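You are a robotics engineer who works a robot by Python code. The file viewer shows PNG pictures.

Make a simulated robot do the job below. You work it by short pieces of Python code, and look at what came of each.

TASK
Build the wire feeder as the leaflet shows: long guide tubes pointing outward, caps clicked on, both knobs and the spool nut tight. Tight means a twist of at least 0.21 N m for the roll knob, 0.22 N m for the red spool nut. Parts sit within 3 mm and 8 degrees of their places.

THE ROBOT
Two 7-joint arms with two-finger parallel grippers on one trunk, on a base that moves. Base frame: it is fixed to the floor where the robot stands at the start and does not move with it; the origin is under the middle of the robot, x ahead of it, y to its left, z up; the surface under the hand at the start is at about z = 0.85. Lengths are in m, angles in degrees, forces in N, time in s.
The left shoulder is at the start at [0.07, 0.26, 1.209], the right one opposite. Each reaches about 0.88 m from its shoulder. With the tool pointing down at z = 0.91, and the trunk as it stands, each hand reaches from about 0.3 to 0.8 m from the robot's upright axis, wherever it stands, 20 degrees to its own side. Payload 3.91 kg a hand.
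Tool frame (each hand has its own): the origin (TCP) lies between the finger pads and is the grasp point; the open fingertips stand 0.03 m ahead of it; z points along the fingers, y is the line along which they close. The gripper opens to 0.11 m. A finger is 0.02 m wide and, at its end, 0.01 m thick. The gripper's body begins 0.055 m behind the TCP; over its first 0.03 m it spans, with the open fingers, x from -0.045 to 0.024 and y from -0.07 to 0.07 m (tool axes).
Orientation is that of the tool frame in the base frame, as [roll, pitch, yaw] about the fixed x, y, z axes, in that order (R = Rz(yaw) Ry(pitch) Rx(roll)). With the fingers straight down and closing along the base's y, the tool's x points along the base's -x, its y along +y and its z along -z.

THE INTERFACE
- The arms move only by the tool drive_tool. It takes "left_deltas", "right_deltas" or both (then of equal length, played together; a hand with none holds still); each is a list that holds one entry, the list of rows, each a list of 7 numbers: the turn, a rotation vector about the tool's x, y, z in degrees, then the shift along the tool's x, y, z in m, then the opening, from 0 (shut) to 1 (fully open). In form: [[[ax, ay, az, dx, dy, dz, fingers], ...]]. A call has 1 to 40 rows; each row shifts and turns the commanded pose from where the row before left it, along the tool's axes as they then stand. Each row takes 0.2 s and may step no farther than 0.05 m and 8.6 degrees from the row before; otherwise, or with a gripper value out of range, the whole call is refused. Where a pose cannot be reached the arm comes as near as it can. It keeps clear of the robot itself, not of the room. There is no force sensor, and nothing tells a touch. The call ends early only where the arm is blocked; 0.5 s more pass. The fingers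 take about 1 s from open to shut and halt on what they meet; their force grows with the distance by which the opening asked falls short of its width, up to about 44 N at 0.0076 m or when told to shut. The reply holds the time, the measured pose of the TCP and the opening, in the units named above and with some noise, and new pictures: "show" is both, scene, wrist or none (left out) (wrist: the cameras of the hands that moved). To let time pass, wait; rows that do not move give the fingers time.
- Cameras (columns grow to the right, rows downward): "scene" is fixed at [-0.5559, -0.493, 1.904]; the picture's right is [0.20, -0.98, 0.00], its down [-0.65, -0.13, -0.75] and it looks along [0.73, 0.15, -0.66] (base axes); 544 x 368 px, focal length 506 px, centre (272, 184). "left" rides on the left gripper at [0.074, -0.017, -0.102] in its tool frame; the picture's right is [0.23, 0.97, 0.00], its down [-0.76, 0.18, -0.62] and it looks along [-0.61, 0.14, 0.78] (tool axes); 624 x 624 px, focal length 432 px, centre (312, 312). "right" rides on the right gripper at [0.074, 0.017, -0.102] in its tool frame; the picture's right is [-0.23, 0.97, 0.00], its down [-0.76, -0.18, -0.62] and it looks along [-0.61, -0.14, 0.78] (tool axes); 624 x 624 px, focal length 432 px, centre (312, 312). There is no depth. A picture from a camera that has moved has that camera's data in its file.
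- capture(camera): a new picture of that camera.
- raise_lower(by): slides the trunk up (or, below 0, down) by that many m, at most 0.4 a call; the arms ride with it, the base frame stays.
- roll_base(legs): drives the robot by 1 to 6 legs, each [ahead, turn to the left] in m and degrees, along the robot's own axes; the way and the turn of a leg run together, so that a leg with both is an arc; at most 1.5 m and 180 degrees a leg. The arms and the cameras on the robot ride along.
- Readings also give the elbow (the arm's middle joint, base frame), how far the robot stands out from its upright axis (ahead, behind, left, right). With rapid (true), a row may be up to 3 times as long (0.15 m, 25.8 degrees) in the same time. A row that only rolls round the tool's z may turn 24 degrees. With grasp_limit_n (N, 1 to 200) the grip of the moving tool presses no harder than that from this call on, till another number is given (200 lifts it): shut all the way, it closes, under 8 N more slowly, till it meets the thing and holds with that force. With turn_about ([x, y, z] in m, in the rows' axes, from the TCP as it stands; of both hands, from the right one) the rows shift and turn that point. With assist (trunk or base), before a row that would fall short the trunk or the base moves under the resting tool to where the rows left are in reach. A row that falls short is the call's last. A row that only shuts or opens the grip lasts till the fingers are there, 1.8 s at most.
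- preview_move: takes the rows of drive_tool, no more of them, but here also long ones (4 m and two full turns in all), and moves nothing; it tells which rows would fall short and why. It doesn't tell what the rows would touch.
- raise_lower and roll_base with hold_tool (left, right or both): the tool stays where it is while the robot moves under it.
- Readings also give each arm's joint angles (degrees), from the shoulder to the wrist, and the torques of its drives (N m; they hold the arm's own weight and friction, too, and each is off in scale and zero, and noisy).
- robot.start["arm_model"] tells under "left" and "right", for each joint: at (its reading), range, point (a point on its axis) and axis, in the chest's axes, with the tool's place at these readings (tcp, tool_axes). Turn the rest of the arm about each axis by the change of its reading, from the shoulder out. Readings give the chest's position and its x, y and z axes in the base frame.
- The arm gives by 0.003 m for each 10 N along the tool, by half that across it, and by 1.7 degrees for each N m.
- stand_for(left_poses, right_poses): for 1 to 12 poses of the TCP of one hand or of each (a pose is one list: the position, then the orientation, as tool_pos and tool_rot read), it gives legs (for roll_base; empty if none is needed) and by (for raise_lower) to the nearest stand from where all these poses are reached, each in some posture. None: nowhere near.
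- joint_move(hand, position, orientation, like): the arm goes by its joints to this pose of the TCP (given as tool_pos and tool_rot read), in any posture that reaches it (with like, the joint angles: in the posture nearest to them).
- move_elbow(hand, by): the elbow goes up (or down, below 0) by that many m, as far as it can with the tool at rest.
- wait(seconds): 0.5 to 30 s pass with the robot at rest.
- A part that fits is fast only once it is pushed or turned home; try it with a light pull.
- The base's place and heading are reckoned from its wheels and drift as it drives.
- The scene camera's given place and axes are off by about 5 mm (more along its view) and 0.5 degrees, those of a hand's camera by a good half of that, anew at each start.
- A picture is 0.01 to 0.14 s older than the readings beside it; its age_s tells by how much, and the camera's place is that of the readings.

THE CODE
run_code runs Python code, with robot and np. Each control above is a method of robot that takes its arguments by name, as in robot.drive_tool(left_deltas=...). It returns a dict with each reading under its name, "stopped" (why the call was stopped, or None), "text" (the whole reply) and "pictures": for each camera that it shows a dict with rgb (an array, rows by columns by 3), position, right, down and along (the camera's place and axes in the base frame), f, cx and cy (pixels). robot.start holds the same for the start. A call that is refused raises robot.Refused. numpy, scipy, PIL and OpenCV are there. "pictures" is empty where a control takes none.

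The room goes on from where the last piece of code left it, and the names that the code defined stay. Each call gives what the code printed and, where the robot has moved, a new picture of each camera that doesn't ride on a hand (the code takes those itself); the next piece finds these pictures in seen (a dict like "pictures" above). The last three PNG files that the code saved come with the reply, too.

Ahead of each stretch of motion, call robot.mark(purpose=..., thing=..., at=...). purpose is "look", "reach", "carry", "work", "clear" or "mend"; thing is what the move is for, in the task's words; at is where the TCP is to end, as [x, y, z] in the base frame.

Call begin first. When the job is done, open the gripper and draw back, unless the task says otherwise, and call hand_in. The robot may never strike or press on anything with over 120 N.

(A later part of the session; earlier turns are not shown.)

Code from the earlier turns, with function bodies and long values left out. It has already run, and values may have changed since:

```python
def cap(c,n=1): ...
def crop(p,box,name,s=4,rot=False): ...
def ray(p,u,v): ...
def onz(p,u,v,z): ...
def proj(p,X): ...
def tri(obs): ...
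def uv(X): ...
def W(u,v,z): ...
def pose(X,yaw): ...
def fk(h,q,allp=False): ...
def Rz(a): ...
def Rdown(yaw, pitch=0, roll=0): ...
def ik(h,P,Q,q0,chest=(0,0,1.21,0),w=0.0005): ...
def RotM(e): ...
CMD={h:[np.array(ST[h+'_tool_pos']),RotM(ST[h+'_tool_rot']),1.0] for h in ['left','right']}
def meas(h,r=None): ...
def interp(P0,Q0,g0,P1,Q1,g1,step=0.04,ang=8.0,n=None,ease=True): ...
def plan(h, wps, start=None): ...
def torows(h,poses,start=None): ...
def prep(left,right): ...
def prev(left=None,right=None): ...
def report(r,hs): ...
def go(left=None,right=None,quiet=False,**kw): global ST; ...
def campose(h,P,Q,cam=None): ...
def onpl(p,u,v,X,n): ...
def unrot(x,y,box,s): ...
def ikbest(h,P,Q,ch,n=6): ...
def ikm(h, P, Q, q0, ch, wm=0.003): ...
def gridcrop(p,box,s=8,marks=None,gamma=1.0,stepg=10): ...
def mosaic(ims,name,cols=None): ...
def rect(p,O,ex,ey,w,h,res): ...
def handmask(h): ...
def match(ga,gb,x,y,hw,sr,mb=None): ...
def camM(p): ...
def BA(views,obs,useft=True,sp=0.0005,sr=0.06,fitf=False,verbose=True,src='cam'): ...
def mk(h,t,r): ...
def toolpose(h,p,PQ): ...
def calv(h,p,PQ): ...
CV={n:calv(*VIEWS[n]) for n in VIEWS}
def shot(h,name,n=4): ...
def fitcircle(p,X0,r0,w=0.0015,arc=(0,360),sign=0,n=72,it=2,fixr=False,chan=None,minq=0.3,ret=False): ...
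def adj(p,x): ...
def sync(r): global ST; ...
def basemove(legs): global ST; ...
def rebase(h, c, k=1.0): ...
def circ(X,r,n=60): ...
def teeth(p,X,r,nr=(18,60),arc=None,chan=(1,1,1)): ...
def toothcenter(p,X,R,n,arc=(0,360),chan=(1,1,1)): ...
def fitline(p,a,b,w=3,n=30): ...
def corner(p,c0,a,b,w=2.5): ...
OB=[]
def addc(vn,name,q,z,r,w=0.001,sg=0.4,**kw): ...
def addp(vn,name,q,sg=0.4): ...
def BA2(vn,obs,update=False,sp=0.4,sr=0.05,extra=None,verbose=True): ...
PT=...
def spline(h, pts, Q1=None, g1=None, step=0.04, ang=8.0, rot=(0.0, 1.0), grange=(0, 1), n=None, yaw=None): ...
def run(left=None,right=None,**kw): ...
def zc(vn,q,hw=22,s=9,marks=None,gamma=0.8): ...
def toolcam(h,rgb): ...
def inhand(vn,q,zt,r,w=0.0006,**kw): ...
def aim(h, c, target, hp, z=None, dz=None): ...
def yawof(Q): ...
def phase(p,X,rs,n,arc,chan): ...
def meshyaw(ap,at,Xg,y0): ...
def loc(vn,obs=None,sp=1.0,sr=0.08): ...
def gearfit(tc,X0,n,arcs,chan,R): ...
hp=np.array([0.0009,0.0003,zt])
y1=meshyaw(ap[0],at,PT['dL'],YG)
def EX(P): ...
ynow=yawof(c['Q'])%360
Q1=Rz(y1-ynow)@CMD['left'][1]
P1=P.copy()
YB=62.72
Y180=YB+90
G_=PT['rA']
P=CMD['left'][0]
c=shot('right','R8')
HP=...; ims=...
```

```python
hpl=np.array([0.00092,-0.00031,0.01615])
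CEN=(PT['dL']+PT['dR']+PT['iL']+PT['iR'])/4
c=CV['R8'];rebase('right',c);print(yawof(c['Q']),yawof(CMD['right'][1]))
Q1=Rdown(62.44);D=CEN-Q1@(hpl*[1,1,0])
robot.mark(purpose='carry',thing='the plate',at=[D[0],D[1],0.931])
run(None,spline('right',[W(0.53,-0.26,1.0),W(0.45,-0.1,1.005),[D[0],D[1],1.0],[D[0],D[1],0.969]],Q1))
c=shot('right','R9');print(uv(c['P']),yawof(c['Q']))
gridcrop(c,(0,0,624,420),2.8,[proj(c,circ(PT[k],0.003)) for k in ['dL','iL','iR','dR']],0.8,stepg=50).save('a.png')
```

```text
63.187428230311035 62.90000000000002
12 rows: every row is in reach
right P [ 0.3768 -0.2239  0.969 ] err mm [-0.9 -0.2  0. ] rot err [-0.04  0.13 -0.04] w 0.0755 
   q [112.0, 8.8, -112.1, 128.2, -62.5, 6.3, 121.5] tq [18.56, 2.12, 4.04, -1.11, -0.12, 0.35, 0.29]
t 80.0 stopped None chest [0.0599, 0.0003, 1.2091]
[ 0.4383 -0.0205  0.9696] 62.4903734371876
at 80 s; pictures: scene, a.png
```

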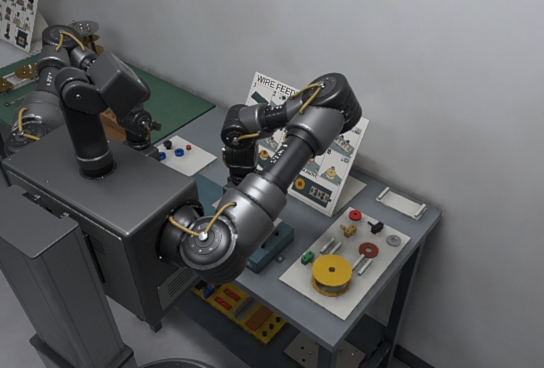

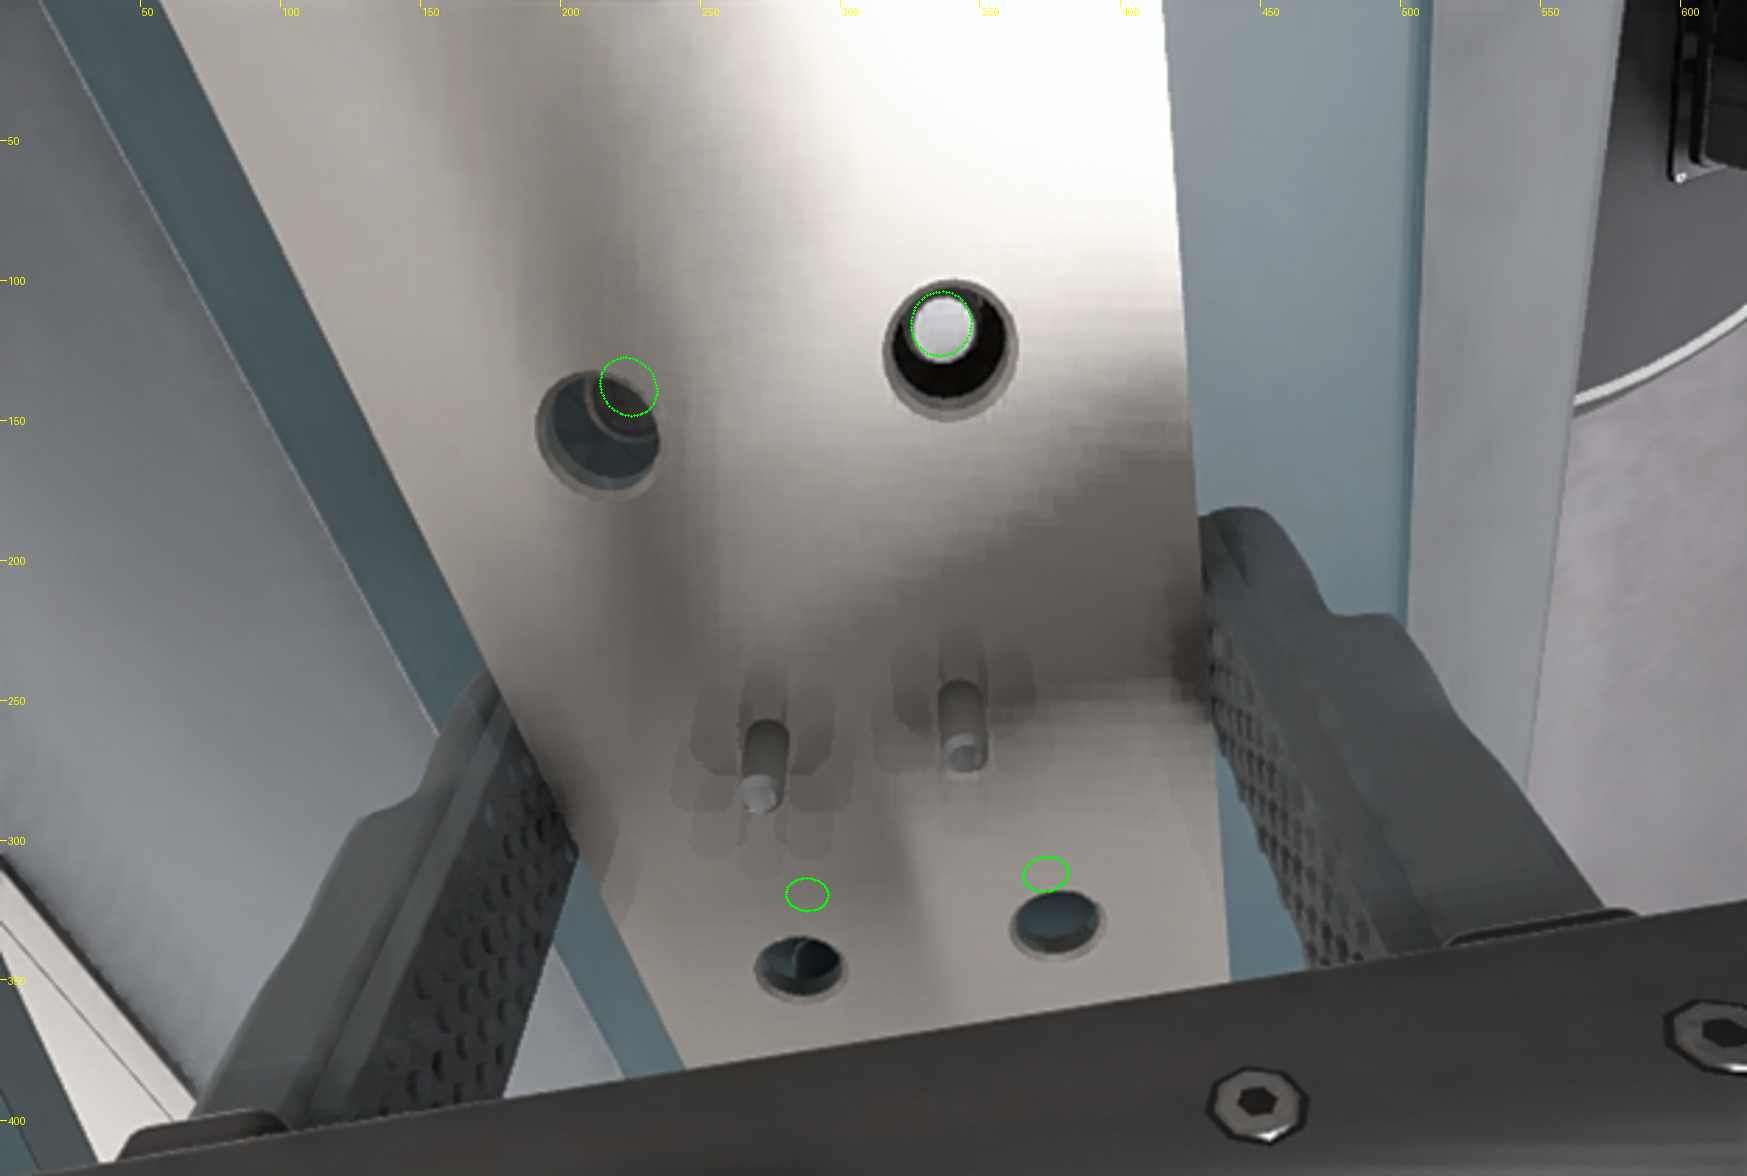

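```python
def linedir(p,a,b,z,w=3):
    l=fitline(p,a,b,w);out=[]
    for q in (a,b):
        q=np.array(q,float);q=q-l[:2]*(l@np.r_[q,1])/(l[:2]@l[:2]);out.append(onz(p,*q,z))
    d=out[1]-out[0];return np.degrees(np.arctan2(d[1],d[0])),uv(out[0]),uv(out[1])
print(linedir(c,(511.5,5),(503,210),0.897));print(linedir(c,(17,4),(154,258),0.897))
print('left cam',linedir(CV['L21'],(566,240),(525,5),0.897),linedir(CV['L7'],(5,97),(185,300),0.897))
f=addc('R9','dR',(336.5,117.5),0.9417,0.003,0.0005,sign=-1,sg=0.3)
c=loc('R9',sr=0.05)
P=aim('right',c,CEN,hpl,z=0.9555)
P1=P.copy();P1[2]=CMD['right'][0][2]-0.002
go(None,[dict(P=P1,n=1),dict(P=P,step=0.004)])
c=shot('right','R10');print(uv(c['P']))
gridcrop(c,(170,80,430,380),4,None,0.8,stepg=20).save('a.png')
```

```text
(np.float64(62.60857427609433), array([ 0.3603, -0.0667,  0.897 ]), array([0.3595, 0.0074, 0.897 ]))
(np.float64(62.91495991000926), array([ 0.5181, -0.1022,  0.897 ]), array([ 0.5166, -0.0032,  0.897 ]))
left cam (np.float64(62.77190535515474), array([ 0.5181, -0.0657,  0.897 ]), array([0.5167, 0.037 , 0.897 ])) (np.float64(-117.24974319053264), array([0.3577, 0.1565, 0.897 ]), array([0.3595, 0.0209, 0.897 ]))
R9 dR [ 0.4224 -0.0566  0.9417] d 6.06 mad 0.02 72
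loc R9 [-0.14 -0.55 -0.14 -0.   -0.    0.  ] res [[-0.0, -0.0]]
offset mm (u,v,z of held point from target) [-0.08 -0.93 13.95]
right P [ 0.3774 -0.2225  0.9568] err mm [-0.8  0.4  1.7] rot err [-0.09 -0.18  0.16] w 0.0755 
   q [110.3, 8.4, -112.9, 128.1, -62.5, 4.0, 121.4] tq [17.97, 2.49, 2.62, 0.39, -0.7, 1.0, 0.23]
t 81.3 stopped None chest [0.0619, 0.0003, 1.2095]
[ 0.438  -0.0189  0.9566]
at 81 s; pictures: scene, a.png
```

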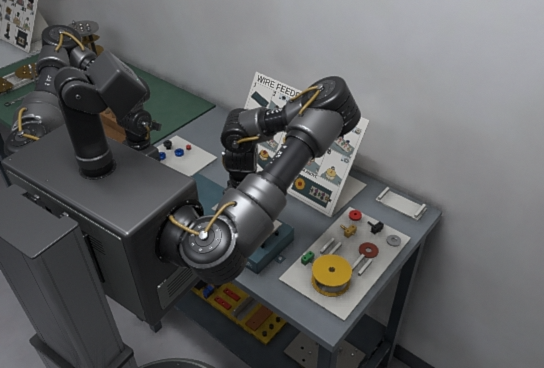

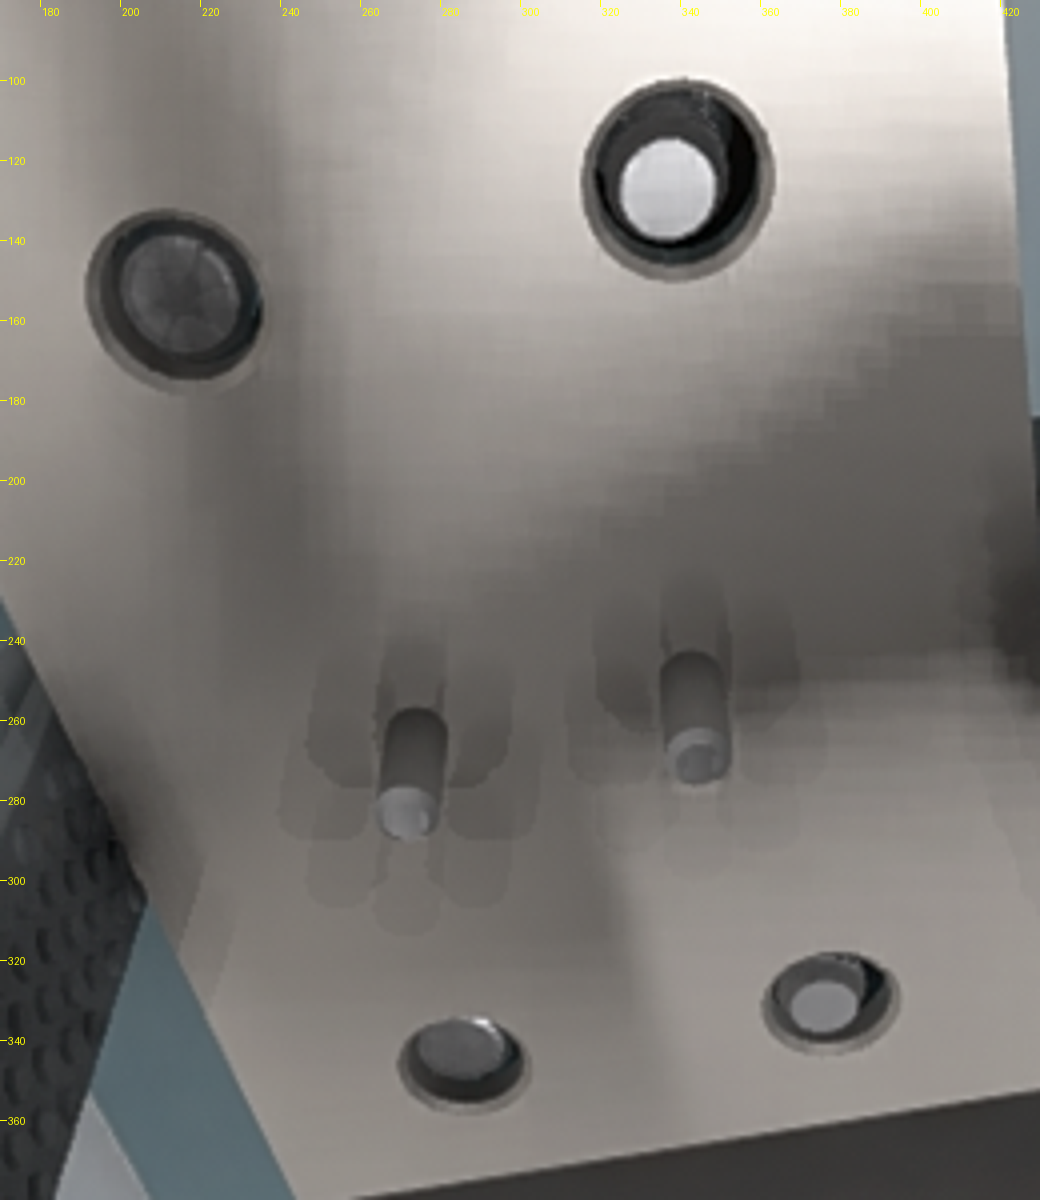

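```python
P=CMD['right'][0]
go(None,[dict(P=P+[0,0,-0.012],step=0.004)])
c=shot('right','R11');print(uv(c['P']))
if c['P'][2]<0.9465:
    go(None,[dict(P=CMD['right'][0]+[0,0,0.930-c['P'][2]],step=0.004)])
    c=shot('right','R12');print(uv(c['P']))
mosaic([gridcrop(CV['R11'],(170,80,430,380),3,None,0.8,stepg=20),gridcrop(c,(170,80,430,380),3,None,0.8,stepg=20)],'a.png')
```

```text
right P [ 0.3781 -0.223   0.9437] err mm [-0.1 -0.1  0.6] rot err [-0.09 -0.18  0.06] w 0.0755 
   q [108.5, 8.0, -113.8, 127.4, -62.5, 2.3, 120.9] tq [18.05, 0.92, 3.66, 0.26, -0.21, 0.87, 0.14]
t 82.7 stopped None chest [0.0621, -0.0001, 1.2094]
[ 0.4388 -0.0184  0.9441]
right P [ 0.3788 -0.2223  0.931 ] err mm [0.6 0.6 2. ] rot err [-0.09 -0.18  0.06] w 0.0755 
   q [106.7, 7.8, -114.8, 126.8, -62.3, 0.4, 120.2] tq [16.54, 1.04, 1.73, 1.22, -0.85, 1.32, 0.08]
t 83.9 stopped None chest [0.0623, 0.0002, 1.2094]
[ 0.439  -0.0179  0.9309]
at 84 s; pictures: scene, a.png
```

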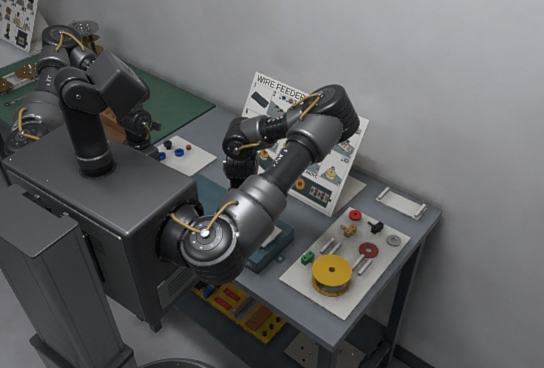

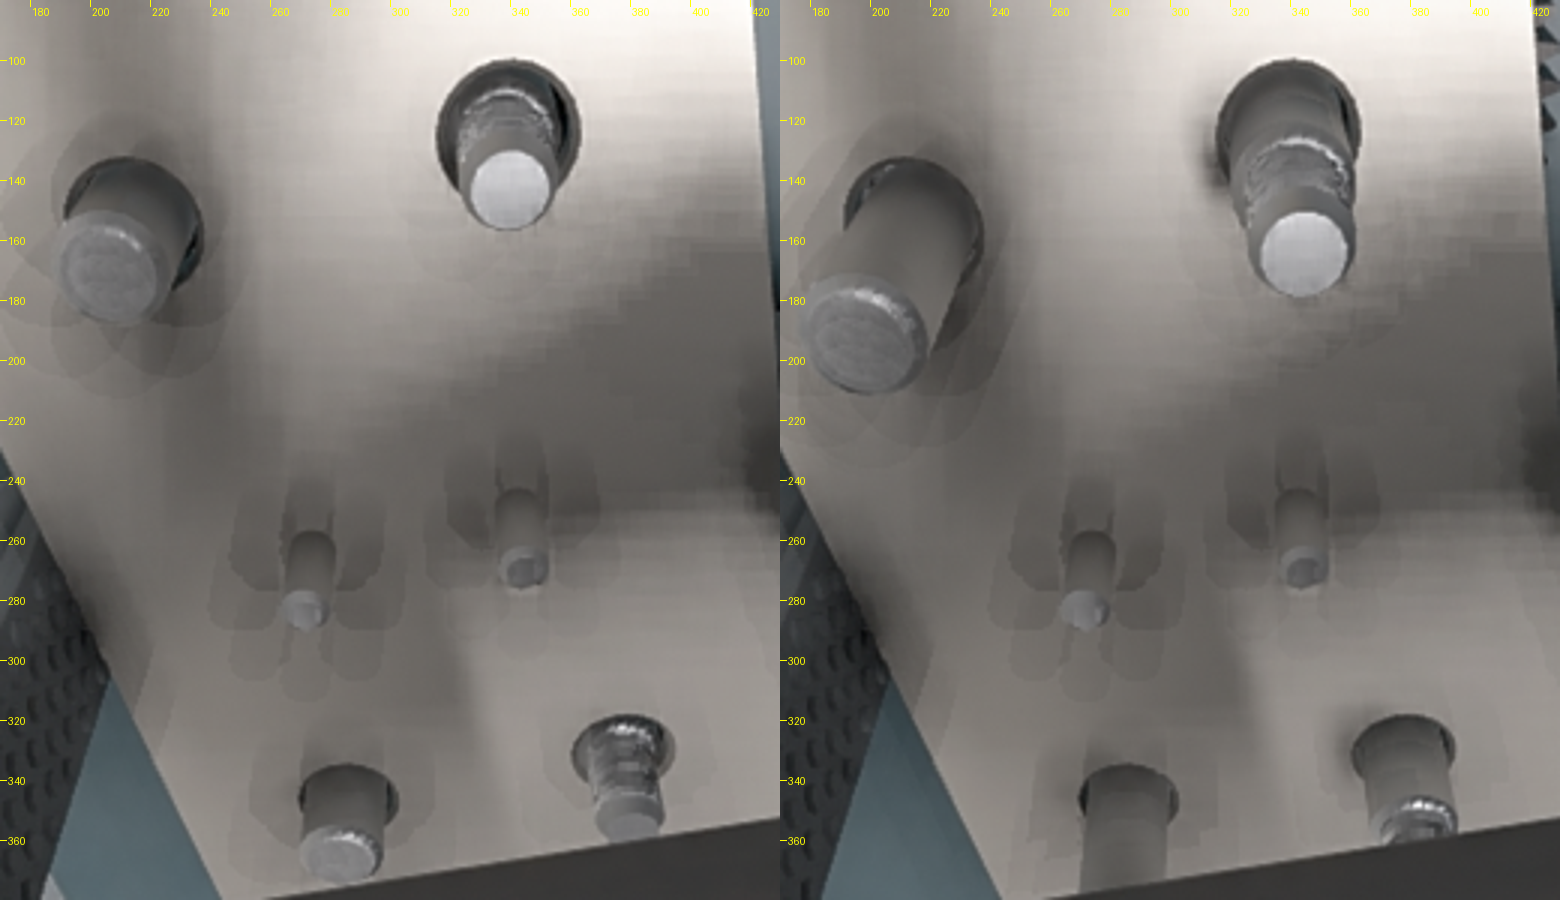

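```python
robot.mark(purpose='clear',thing='the plate',at=(CMD['right'][0]+[0,0,0.07]).tolist())
go(None,[dict(g=0.86,n=1)],quiet=True)
c=shot('right','R13');rebase('right',c)
P=CMD['right'][0]
robot.mark(purpose='reach',thing='the green guide',at=W(0.485,-0.195,0.89).tolist())
run(None,spline('right',[P+[0,0,0.07],W(0.445,-0.075,1.03)]))
c=shot('right','R14')
mosaic([gridcrop(CV['R13'],(170,80,430,380),2,None,0.8,stepg=20)],'a.png')
gridcrop(c,(0,0,624,420),2.8,[proj(c,circ(PT[k],0.003)) for k in ['dL','iL','iR','dR']],0.8,stepg=50).save('b.png')
```

```text
5 rows: every row is in reach
right P [ 0.3561 -0.2752  1.0297] err mm [-1.6 -0.1 -0.3] rot err [-0.13 -0.04  0.16] w 0.095 
   q [120.1, 19.8, -109.1, 134.3, -64.5, 14.5, 117.8] tq [16.88, 0.43, 3.53, -2.65, -0.18, 0.53, 0.19]
t 86.1 stopped None chest [0.0619, 0.0001, 1.2092]
at 86 s; pictures: scene, a.png, b.png
```

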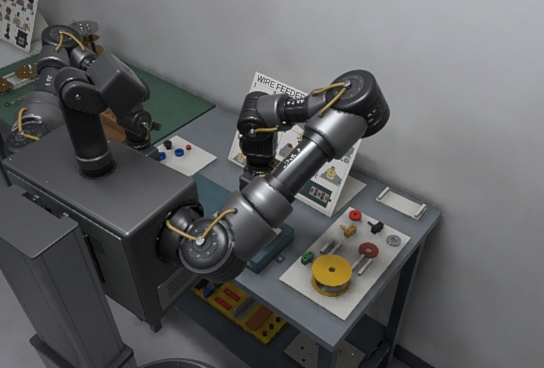

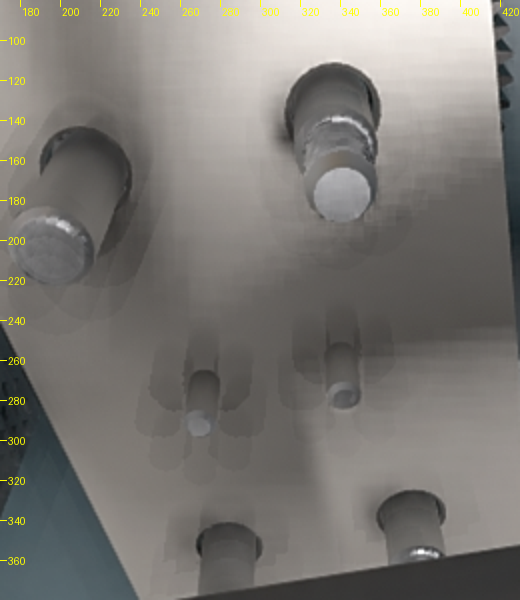

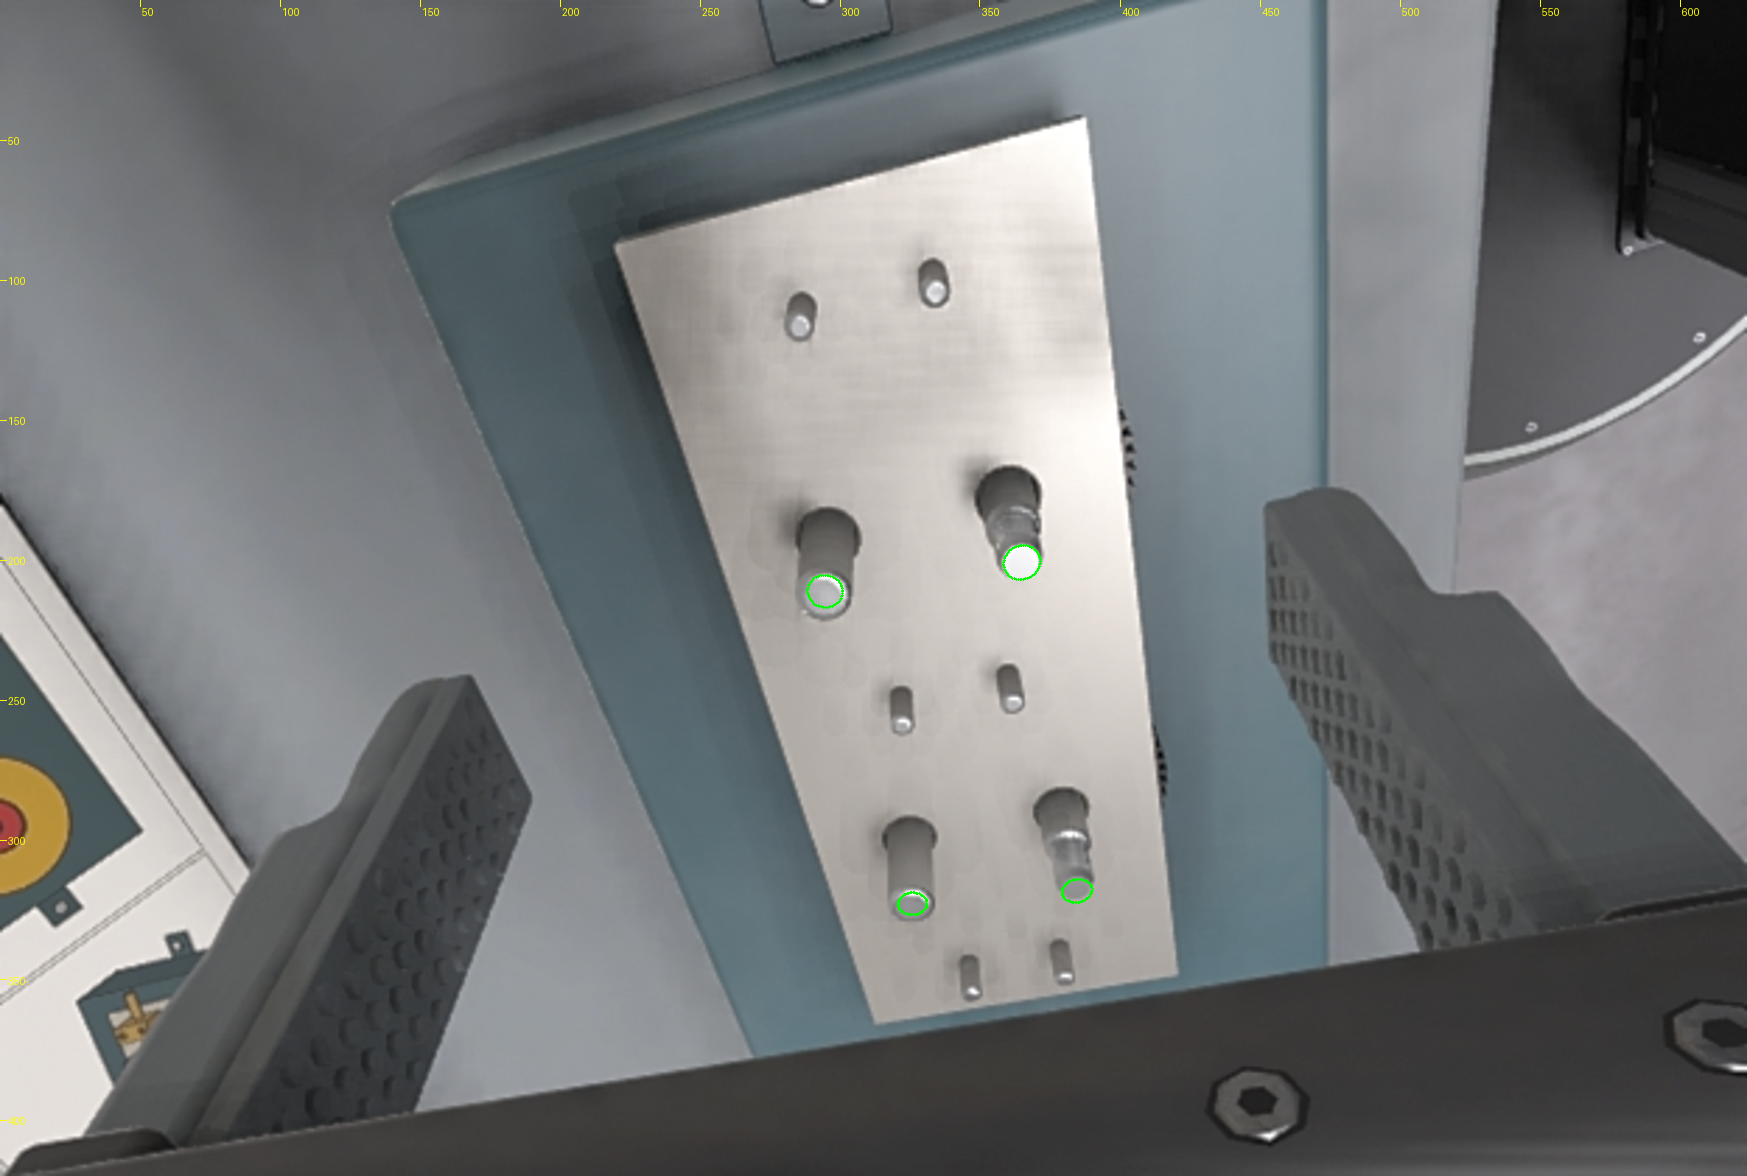

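```python
F=[];vs=[]
def A_(vn,*a,**k): F.append(addc(vn,*a,**k));vs.append(vn)
A_('R14','dR',(365,200.7),0.9417,0.003,0.0005,sign=-1,sg=0.25);A_('R14','dL',(384.5,317.8),0.9417,0.003,0.0005,sg=0.5);A_('R14','iR',(294.6,212),0.937,0.0036,0.0004,sg=0.6);A_('R14','iL',(325.8,323.3),0.937,0.0036,0.0004,sg=0.6)
A_('R13','dR',(340.5,176.5),0.9417,0.003,0.0005,sign=-1,sg=0.25);A_('R13','iR',(195.5,204.5),0.937,0.0036,0.0004,sg=0.8)
zpin=0.9245
for n,q in dict(gRf=(285.5,116.3),gRn=(334,103.8),gCf=(322.5,258.5),gCn=(361.5,250.5),gLf=(347.2,354.3),gLn=(380.5,348.3)).items(): A_('R14',n,q,zpin,0.0018,0.0005,sg=0.4,sign=-1,fixr=True)
for n,q in dict(gCf=(269,292.5),gCn=(341.8,278.7)).items(): A_('R13',n,q,zpin,0.0018,0.0004,sg=0.6,fixr=True)
for n,q in dict(hRn=(336.5,136.5),hRf=(212.7,165.5)).items(): A_('R13',n,q,0.9146,0.0062,0.0005,arc=(160,330),fixr=True,sg=0.4)
for n,q in dict(hRn=(360,177.7),hRf=(295.8,192.3)).items(): A_('R14',n,q,0.9146,0.0062,0.0005,arc=(160,330),fixr=True,sg=0.4)
mosaic([zc(v,f['uv'],(28 if v=='R13' else 14),(5.5 if v=='R13' else 11),[f['E'],f['uv']]) for v,f in zip(vs,F)],'a.png',6)
for n,q in dict(NR=(388,41.8),FR=(219.7,86.5),FL=(312.3,365.8),NL=(420.8,348)).items(): print(n,uv(onz(CV['R14'],*q,0.9146)))
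print('green',uv(tri([(CV['L15'],475.5,329),(CV['L8'],473.8,324.2)])[0]),uv(onz(CV['L15'],475.5,329,0.872)),uv(onz(CV['L15'],511.5,318.3,0.872)))
```

```text
R14 dR [ 0.4226 -0.0574  0.9417] d 5.92 mad 0.04 54
R14 dL [0.4216 0.0139 0.9417] d 5.86 mad 0.05 68
R14 iR [ 0.4562 -0.0564  0.937 ] d 7.45 mad 0.08 72
R14 iL [0.4552 0.0151 0.937 ] d 7.61 mad 0.07 70
R13 dR [ 0.4233 -0.0552  0.9417] d 5.89 mad 0.02 66
R13 iR [ 0.4571 -0.0544  0.937 ] d 7.59 mad 0.07 58
R14 gRf [ 0.4511 -0.0968  0.9245] d 3.6 mad 0.09 51
R14 gRn [ 0.429  -0.0971  0.9245] d 3.6 mad 0.1 46
R14 gCf [ 0.45   -0.0207  0.9245] d 3.6 mad 0.1 43
R14 gCn [ 0.4279 -0.0208  0.9245] d 3.6 mad 0.08 52
R14 gLf [0.4484 0.0541 0.9245] d 3.6 mad 0.06 13
R14 gLn [0.4268 0.055  0.9245] d 3.6 mad 0.03 18
R13 gCf [ 0.4511 -0.0178  0.9245] d 3.6 mad 0.08 64
R13 gCn [ 0.4287 -0.0179  0.9245] d 3.6 mad 0.05 66
R13 hRn [ 0.4231 -0.0554  0.9146] d 12.4 mad 0.02 72
R13 hRf [ 0.457  -0.0549  0.9146] d 12.4 mad 0.02 70
R14 hRn [ 0.4224 -0.0574  0.9146] d 12.4 mad 0.04 72
R14 hRf [ 0.4563 -0.0569  0.9146] d 12.4 mad 0.04 72
NR [ 0.402  -0.1138  0.9146]
FR [ 0.4779 -0.1129  0.9146]
FL [0.4755 0.0702 0.9146]
NL [0.3995 0.0692 0.9146]
green [ 0.468  -0.2116  0.8626] [ 0.4677 -0.2021  0.872 ] [ 0.4899 -0.204   0.872 ]
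at 86 s; pictures: a.png
```

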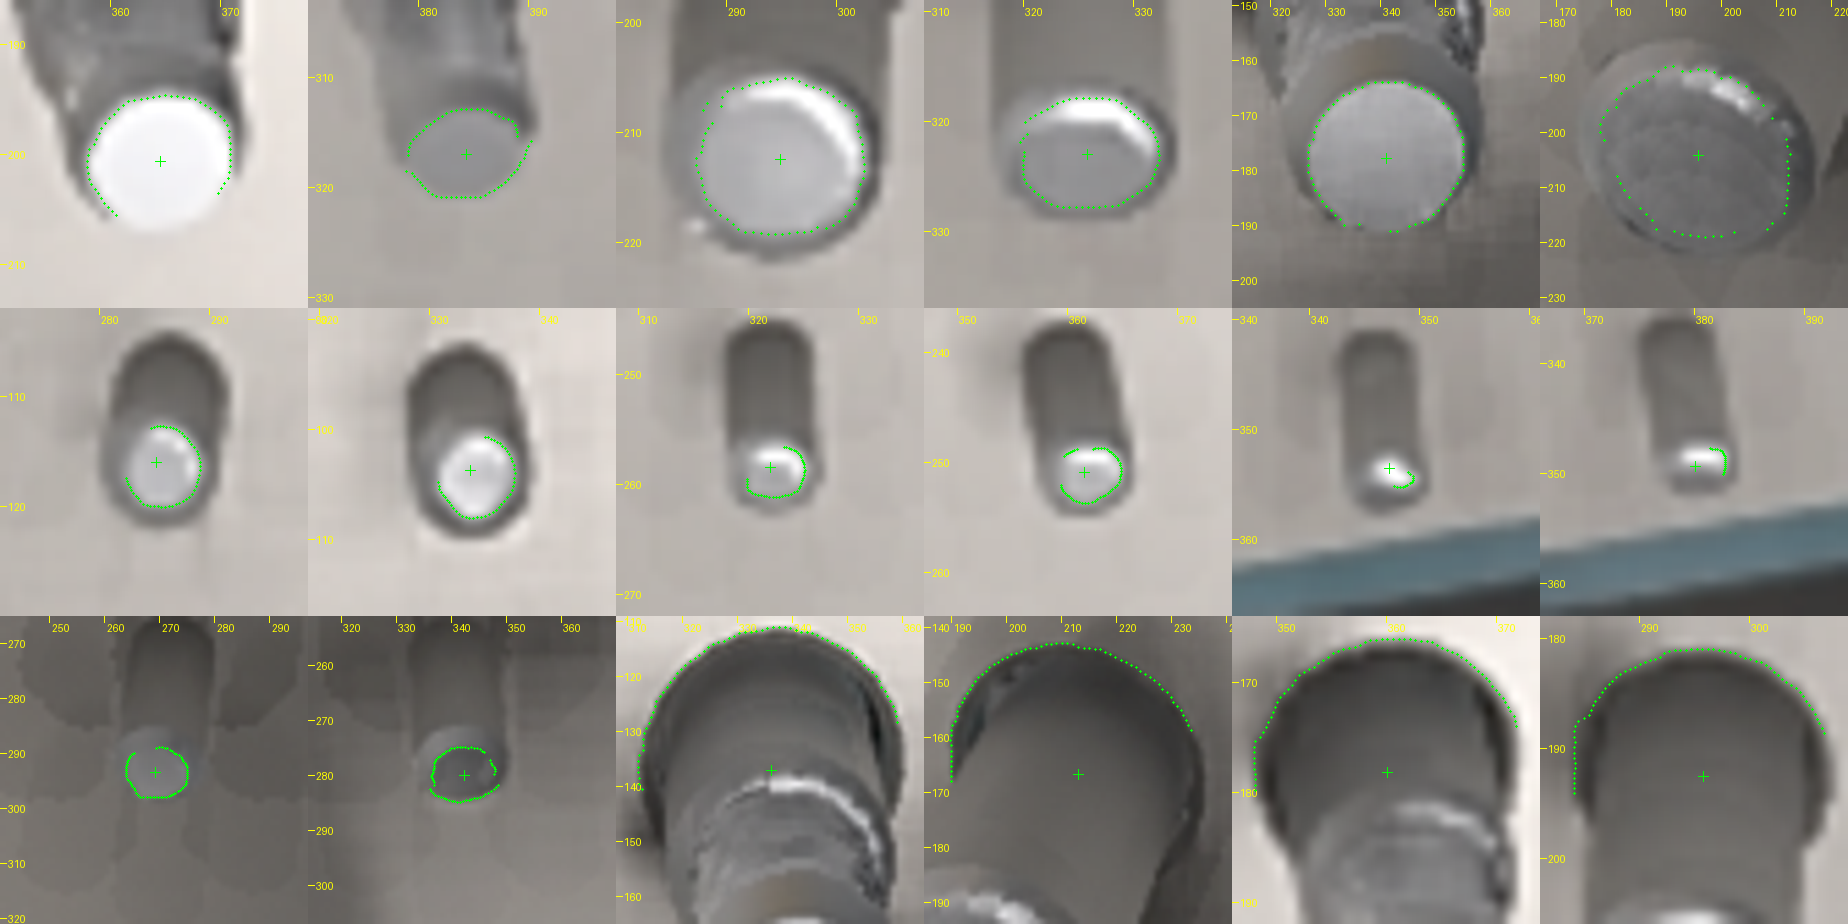

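```python
C0=W(0.4389,-0.0211,0);aB=np.radians(-28+0.74);BU=np.array([np.cos(aB),np.sin(aB),0]);BV=np.array([-np.sin(aB),np.cos(aB),0])
def B(a,b,z): return C0+BU*a*1e-3+BV*b*1e-3+np.array([0,0,z])
def toB(X): return np.array([(X-C0)@BU*1e3,(X-C0)@BV*1e3,X[2]*1e3]).round(2)
for k in ['dL','dR','iL','iR']: print(k,toB(PT[k]))
ZP=0.9146
PT.update(dL=B(-17,36,.9417),dR=B(-17,-36,.9417),iL=B(17,36,.937),iR=B(17,-36,.937),hRn=B(-17,-36,ZP),hRf=B(17,-36,ZP),hLn=B(-17,36,ZP),hLf=B(17,36,ZP))
c=loc('R14',[o for o in OB if o[1] in ('dL','dR','iL','iR','hRn','hRf')]);loc('R13',[o for o in OB if o[1] in ('dR','iR','hRn','hRf')])
for k in ['gCf','gCn']:
    print(k,toB(tri([(CV[o[0]],o[2],o[3]) for o in OB if o[1]==k])[0]))
for o in OB:
    if o[0] in ('R14','R13') and o[1][0]=='g': print(o[:2],toB(onz(CV[o[0]],o[2],o[3],0.9246)))
for n,q in dict(NR=(388,41.8),FR=(219.7,86.5),FL=(312.3,365.8),NL=(420.8,348)).items(): print(n,toB(onz(CV['R14'],*q,ZP)))
rebase('right',c)
G_=W(0.4788,-0.203,0.872)
run(None,spline('right',[[G_[0],G_[1],1.0],[G_[0],G_[1],0.925]],Rdown(57.2),g1=0.5,step=0.035))
c=shot('right','R15')
gridcrop(c,(0,0,624,420),2.8,[proj(c,G_)],0.8,stepg=50).save('b.png')
```

```text
dL [-16.91  36.14 941.68]
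dR [-16.88 -35.86 941.71]
iL [ 16.74  35.85 936.94]
iR [ 16.78 -36.14 936.96]
loc R14 [-0.33 -0.31  0.95  0.01 -0.01 -0.02] res [[0.3, -0.0], [0.1, 0.5], [-0.7, -0.9], [-0.4, -0.4], [-0.2, 0.2], [-0.1, 0.1]]
loc R13 [-1.86 -1.55  0.46  0.02 -0.1   0.  ] res [[0.2, -0.3], [-0.6, -1.6], [-0.3, 0.8], [-0.2, 0.6]]
gCf [ 10.62  -1.15 927.59]
gCn [-11.33  -2.55 930.03]
('R14', 'gRf') [ 11.19 -76.06 924.6 ]
('R14', 'gRn') [-11.02 -76.08 924.6 ]
('R14', 'gCf') [ 11.05   0.35 924.6 ]
('R14', 'gCn') [-11.14   0.55 924.6 ]
('R14', 'gLf') [ 10.45  75.52 924.6 ]
('R14', 'gLn') [-11.21  76.74 924.6 ]
('R13', 'gCf') [ 11.41   1.18 924.6 ]
('R13', 'gCn') [-11.07   1.34 924.6 ]
NR [-38.33 -92.48 914.6 ]
FR [ 37.87 -92.61 914.6 ]
FL [ 37.91  91.42 914.6 ]
NL [-38.41  91.41 914.6 ]
7 rows: every row is in reach
right P [ 0.3297 -0.4049  0.9249] err mm [ 2.2 -0.9 -0.1] rot err [0.05 0.08 0.2 ] w 0.0552 
   q [108.7, 39.1, -122.7, 131.1, -65.2, -2.0, 97.4] tq [17.4, -2.26, 4.03, -0.31, -0.08, 0.33, 0.21]
t 87.9 stopped None chest [0.0612, 0.0005, 1.2075]
at 88 s; pictures: scene, b.png
```

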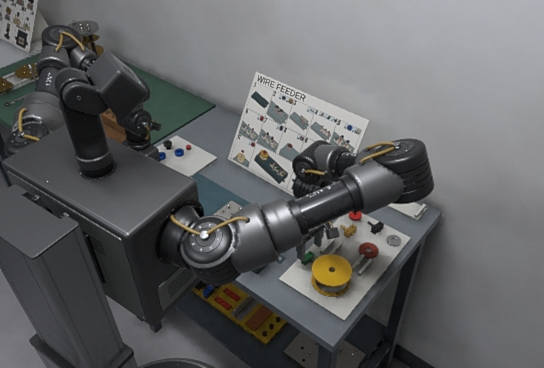

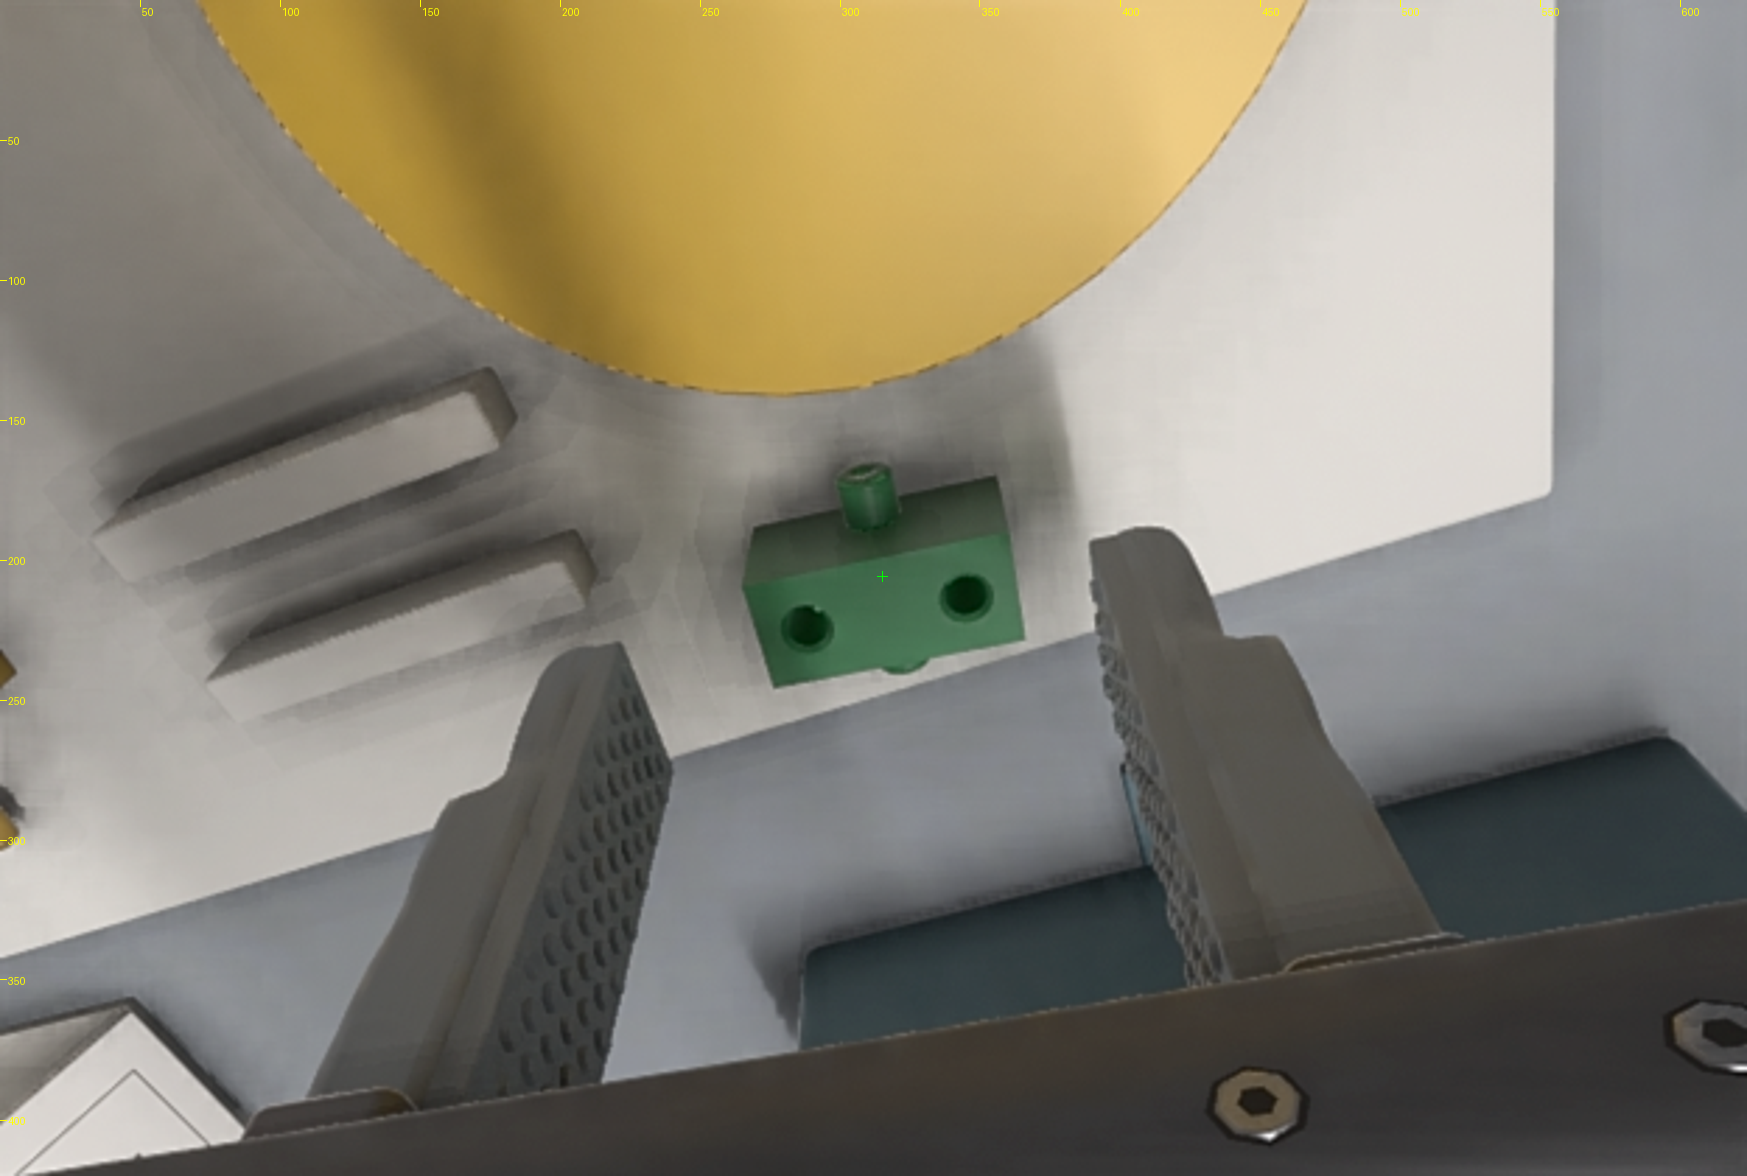

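```python
zg=0.875
F=[addc('R15','grN',(345,213.3),zg,0.0035,0.0005),addc('R15','grF',(288.5,224.3),zg,0.0035,0.0005),addc('L15','grN',(475.5,329),zg,0.0033,0.0008),addc('L15','grF',(511.5,318.3),zg,0.0033,0.0008)]
for k in ['grN','grF']:
    X,e=tri([(CV[o[0]],o[2],o[3]) for o in OB if o[1]==k]);PT[k]=X;print(k,uv(X),e)
zg=(PT['grN'][2]+PT['grF'][2])/2
for q in [(360.3,190.3),(265,209.5),(276.5,245.8),(366,228.3)]: print(uv(onz(c,*q,zg)))
for q in [(356,170),(269,188.3)]: print('bottom',uv(onz(c,*q,0.856)))
print('rail',uv(onz(c,213,205,0.856)),uv(onz(c,208,216,0.866)))
mosaic([zc(v,f['uv'],14,11,[f['E'],f['uv']]) for v,f in zip(['R15','R15','L15','L15'],F)],'a.png',4)
```

```text
R15 grN [ 0.4686 -0.1979  0.875 ] d 7.2 mad 0.04 71
R15 grF [ 0.4905 -0.2     0.875 ] d 7.26 mad 0.03 69
L15 grN [ 0.4677 -0.1991  0.875 ] d 4.82 mad 0.08 72
L15 grF [ 0.4895 -0.2012  0.875 ] d 4.87 mad 0.09 72
grN [ 0.4681 -0.1983  0.8758] [array([ 1.2, -0.3]), array([ 0.7, -0.1])]
grF [ 0.4898 -0.2004  0.8759] [array([ 1.2, -0.4]), array([ 0.8, -0.1])]
[ 0.461  -0.2055  0.8759]
[ 0.4965 -0.209   0.8759]
[ 0.4978 -0.1933  0.8759]
[ 0.4625 -0.1901  0.8759]
bottom [ 0.461  -0.2055  0.856 ]
bottom [ 0.4965 -0.2089  0.856 ]
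rail [ 0.5214 -0.2093  0.856 ] [ 0.5217 -0.2092  0.866 ]
at 88 s; pictures: a.png
```

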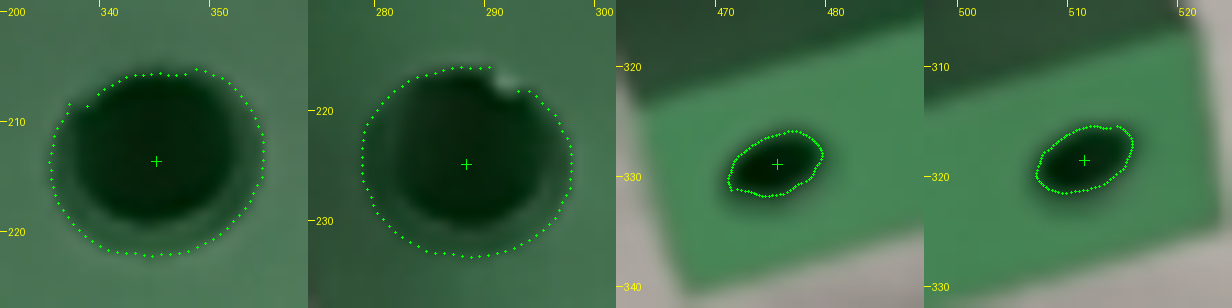

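```python
def holes2(vn,z,qa,qb):
    a=onz(CV[vn],*qa,z);b=onz(CV[vn],*qb,z);d=b-a
    return (a+b)/2,np.degrees(np.arctan2(d[1],d[0])),np.linalg.norm(d)
G_,ang,L=holes2('R15',0.8757,F[0]['uv'],F[1]['uv']);print(uv(G_),ang,L)
rebase('right',c)
robot.mark(purpose='reach',thing='the green guide',at=[G_[0],G_[1],0.893])
go(None,[dict(P=[G_[0],G_[1],0.893],Q=Rdown(ang+90-0.15),g=0.44,step=0.014)],quiet=True)
go(None,[dict(g=0.0,n=1)],grasp_limit_n=22)
c=shot('right','R16');print(uv(c['P']))
zt=c['P'][2]-0.8757
tc=toolcam('right',c['rgb'])
def guideinhand(vn,zt):
    tc=toolcam('right',CV[vn]['rgb']);out=[]
    for sy in (1,-1):
        f=fitcircle(tc,np.array([0,0.011*sy,zt]),0.0033,0.0022,sign=1)
        f=fitcircle(tc,f['X'],0.0036,0.0005,sign=1);out.append(f)
    a,b=out[0]['X'],out[1]['X'];print('holes',a*1e3,b*1e3,'d',out[0]['r']*2e3,out[1]['r']*2e3,'L',np.linalg.norm(a-b)*1e3)
    return out
fs=guideinhand('R16',zt)
gridcrop(c,(200,170,440,330),6,[f['E'] for f in fs],0.7,stepg=20).save('a.png')
```

```text
[ 0.4795 -0.1993  0.8757] -33.45217347332136 0.02189997806104388
right P [ 0.3294 -0.4015  0.8923] err mm [-0.4 -0.5 -0.7] rot err [ 0.17 -0.11  0.2 ] w 0.0352 
   q [103.6, 38.4, -123.4, 129.1, -63.7, -6.9, 96.9] tq [16.98, -0.78, 3.84, -0.24, 0.04, 0.37, 0.09]
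t 90.5 stopped None chest [0.0613, 0.0006, 1.2074]
[ 0.4794 -0.1997  0.8924]
holes [-0.4709 10.6811 16.6538] [ -0.5046 -11.3598  16.6538] d 7.22071818223896 7.218499153804923 L 22.040965379288764
at 91 s; pictures: scene, a.png
```

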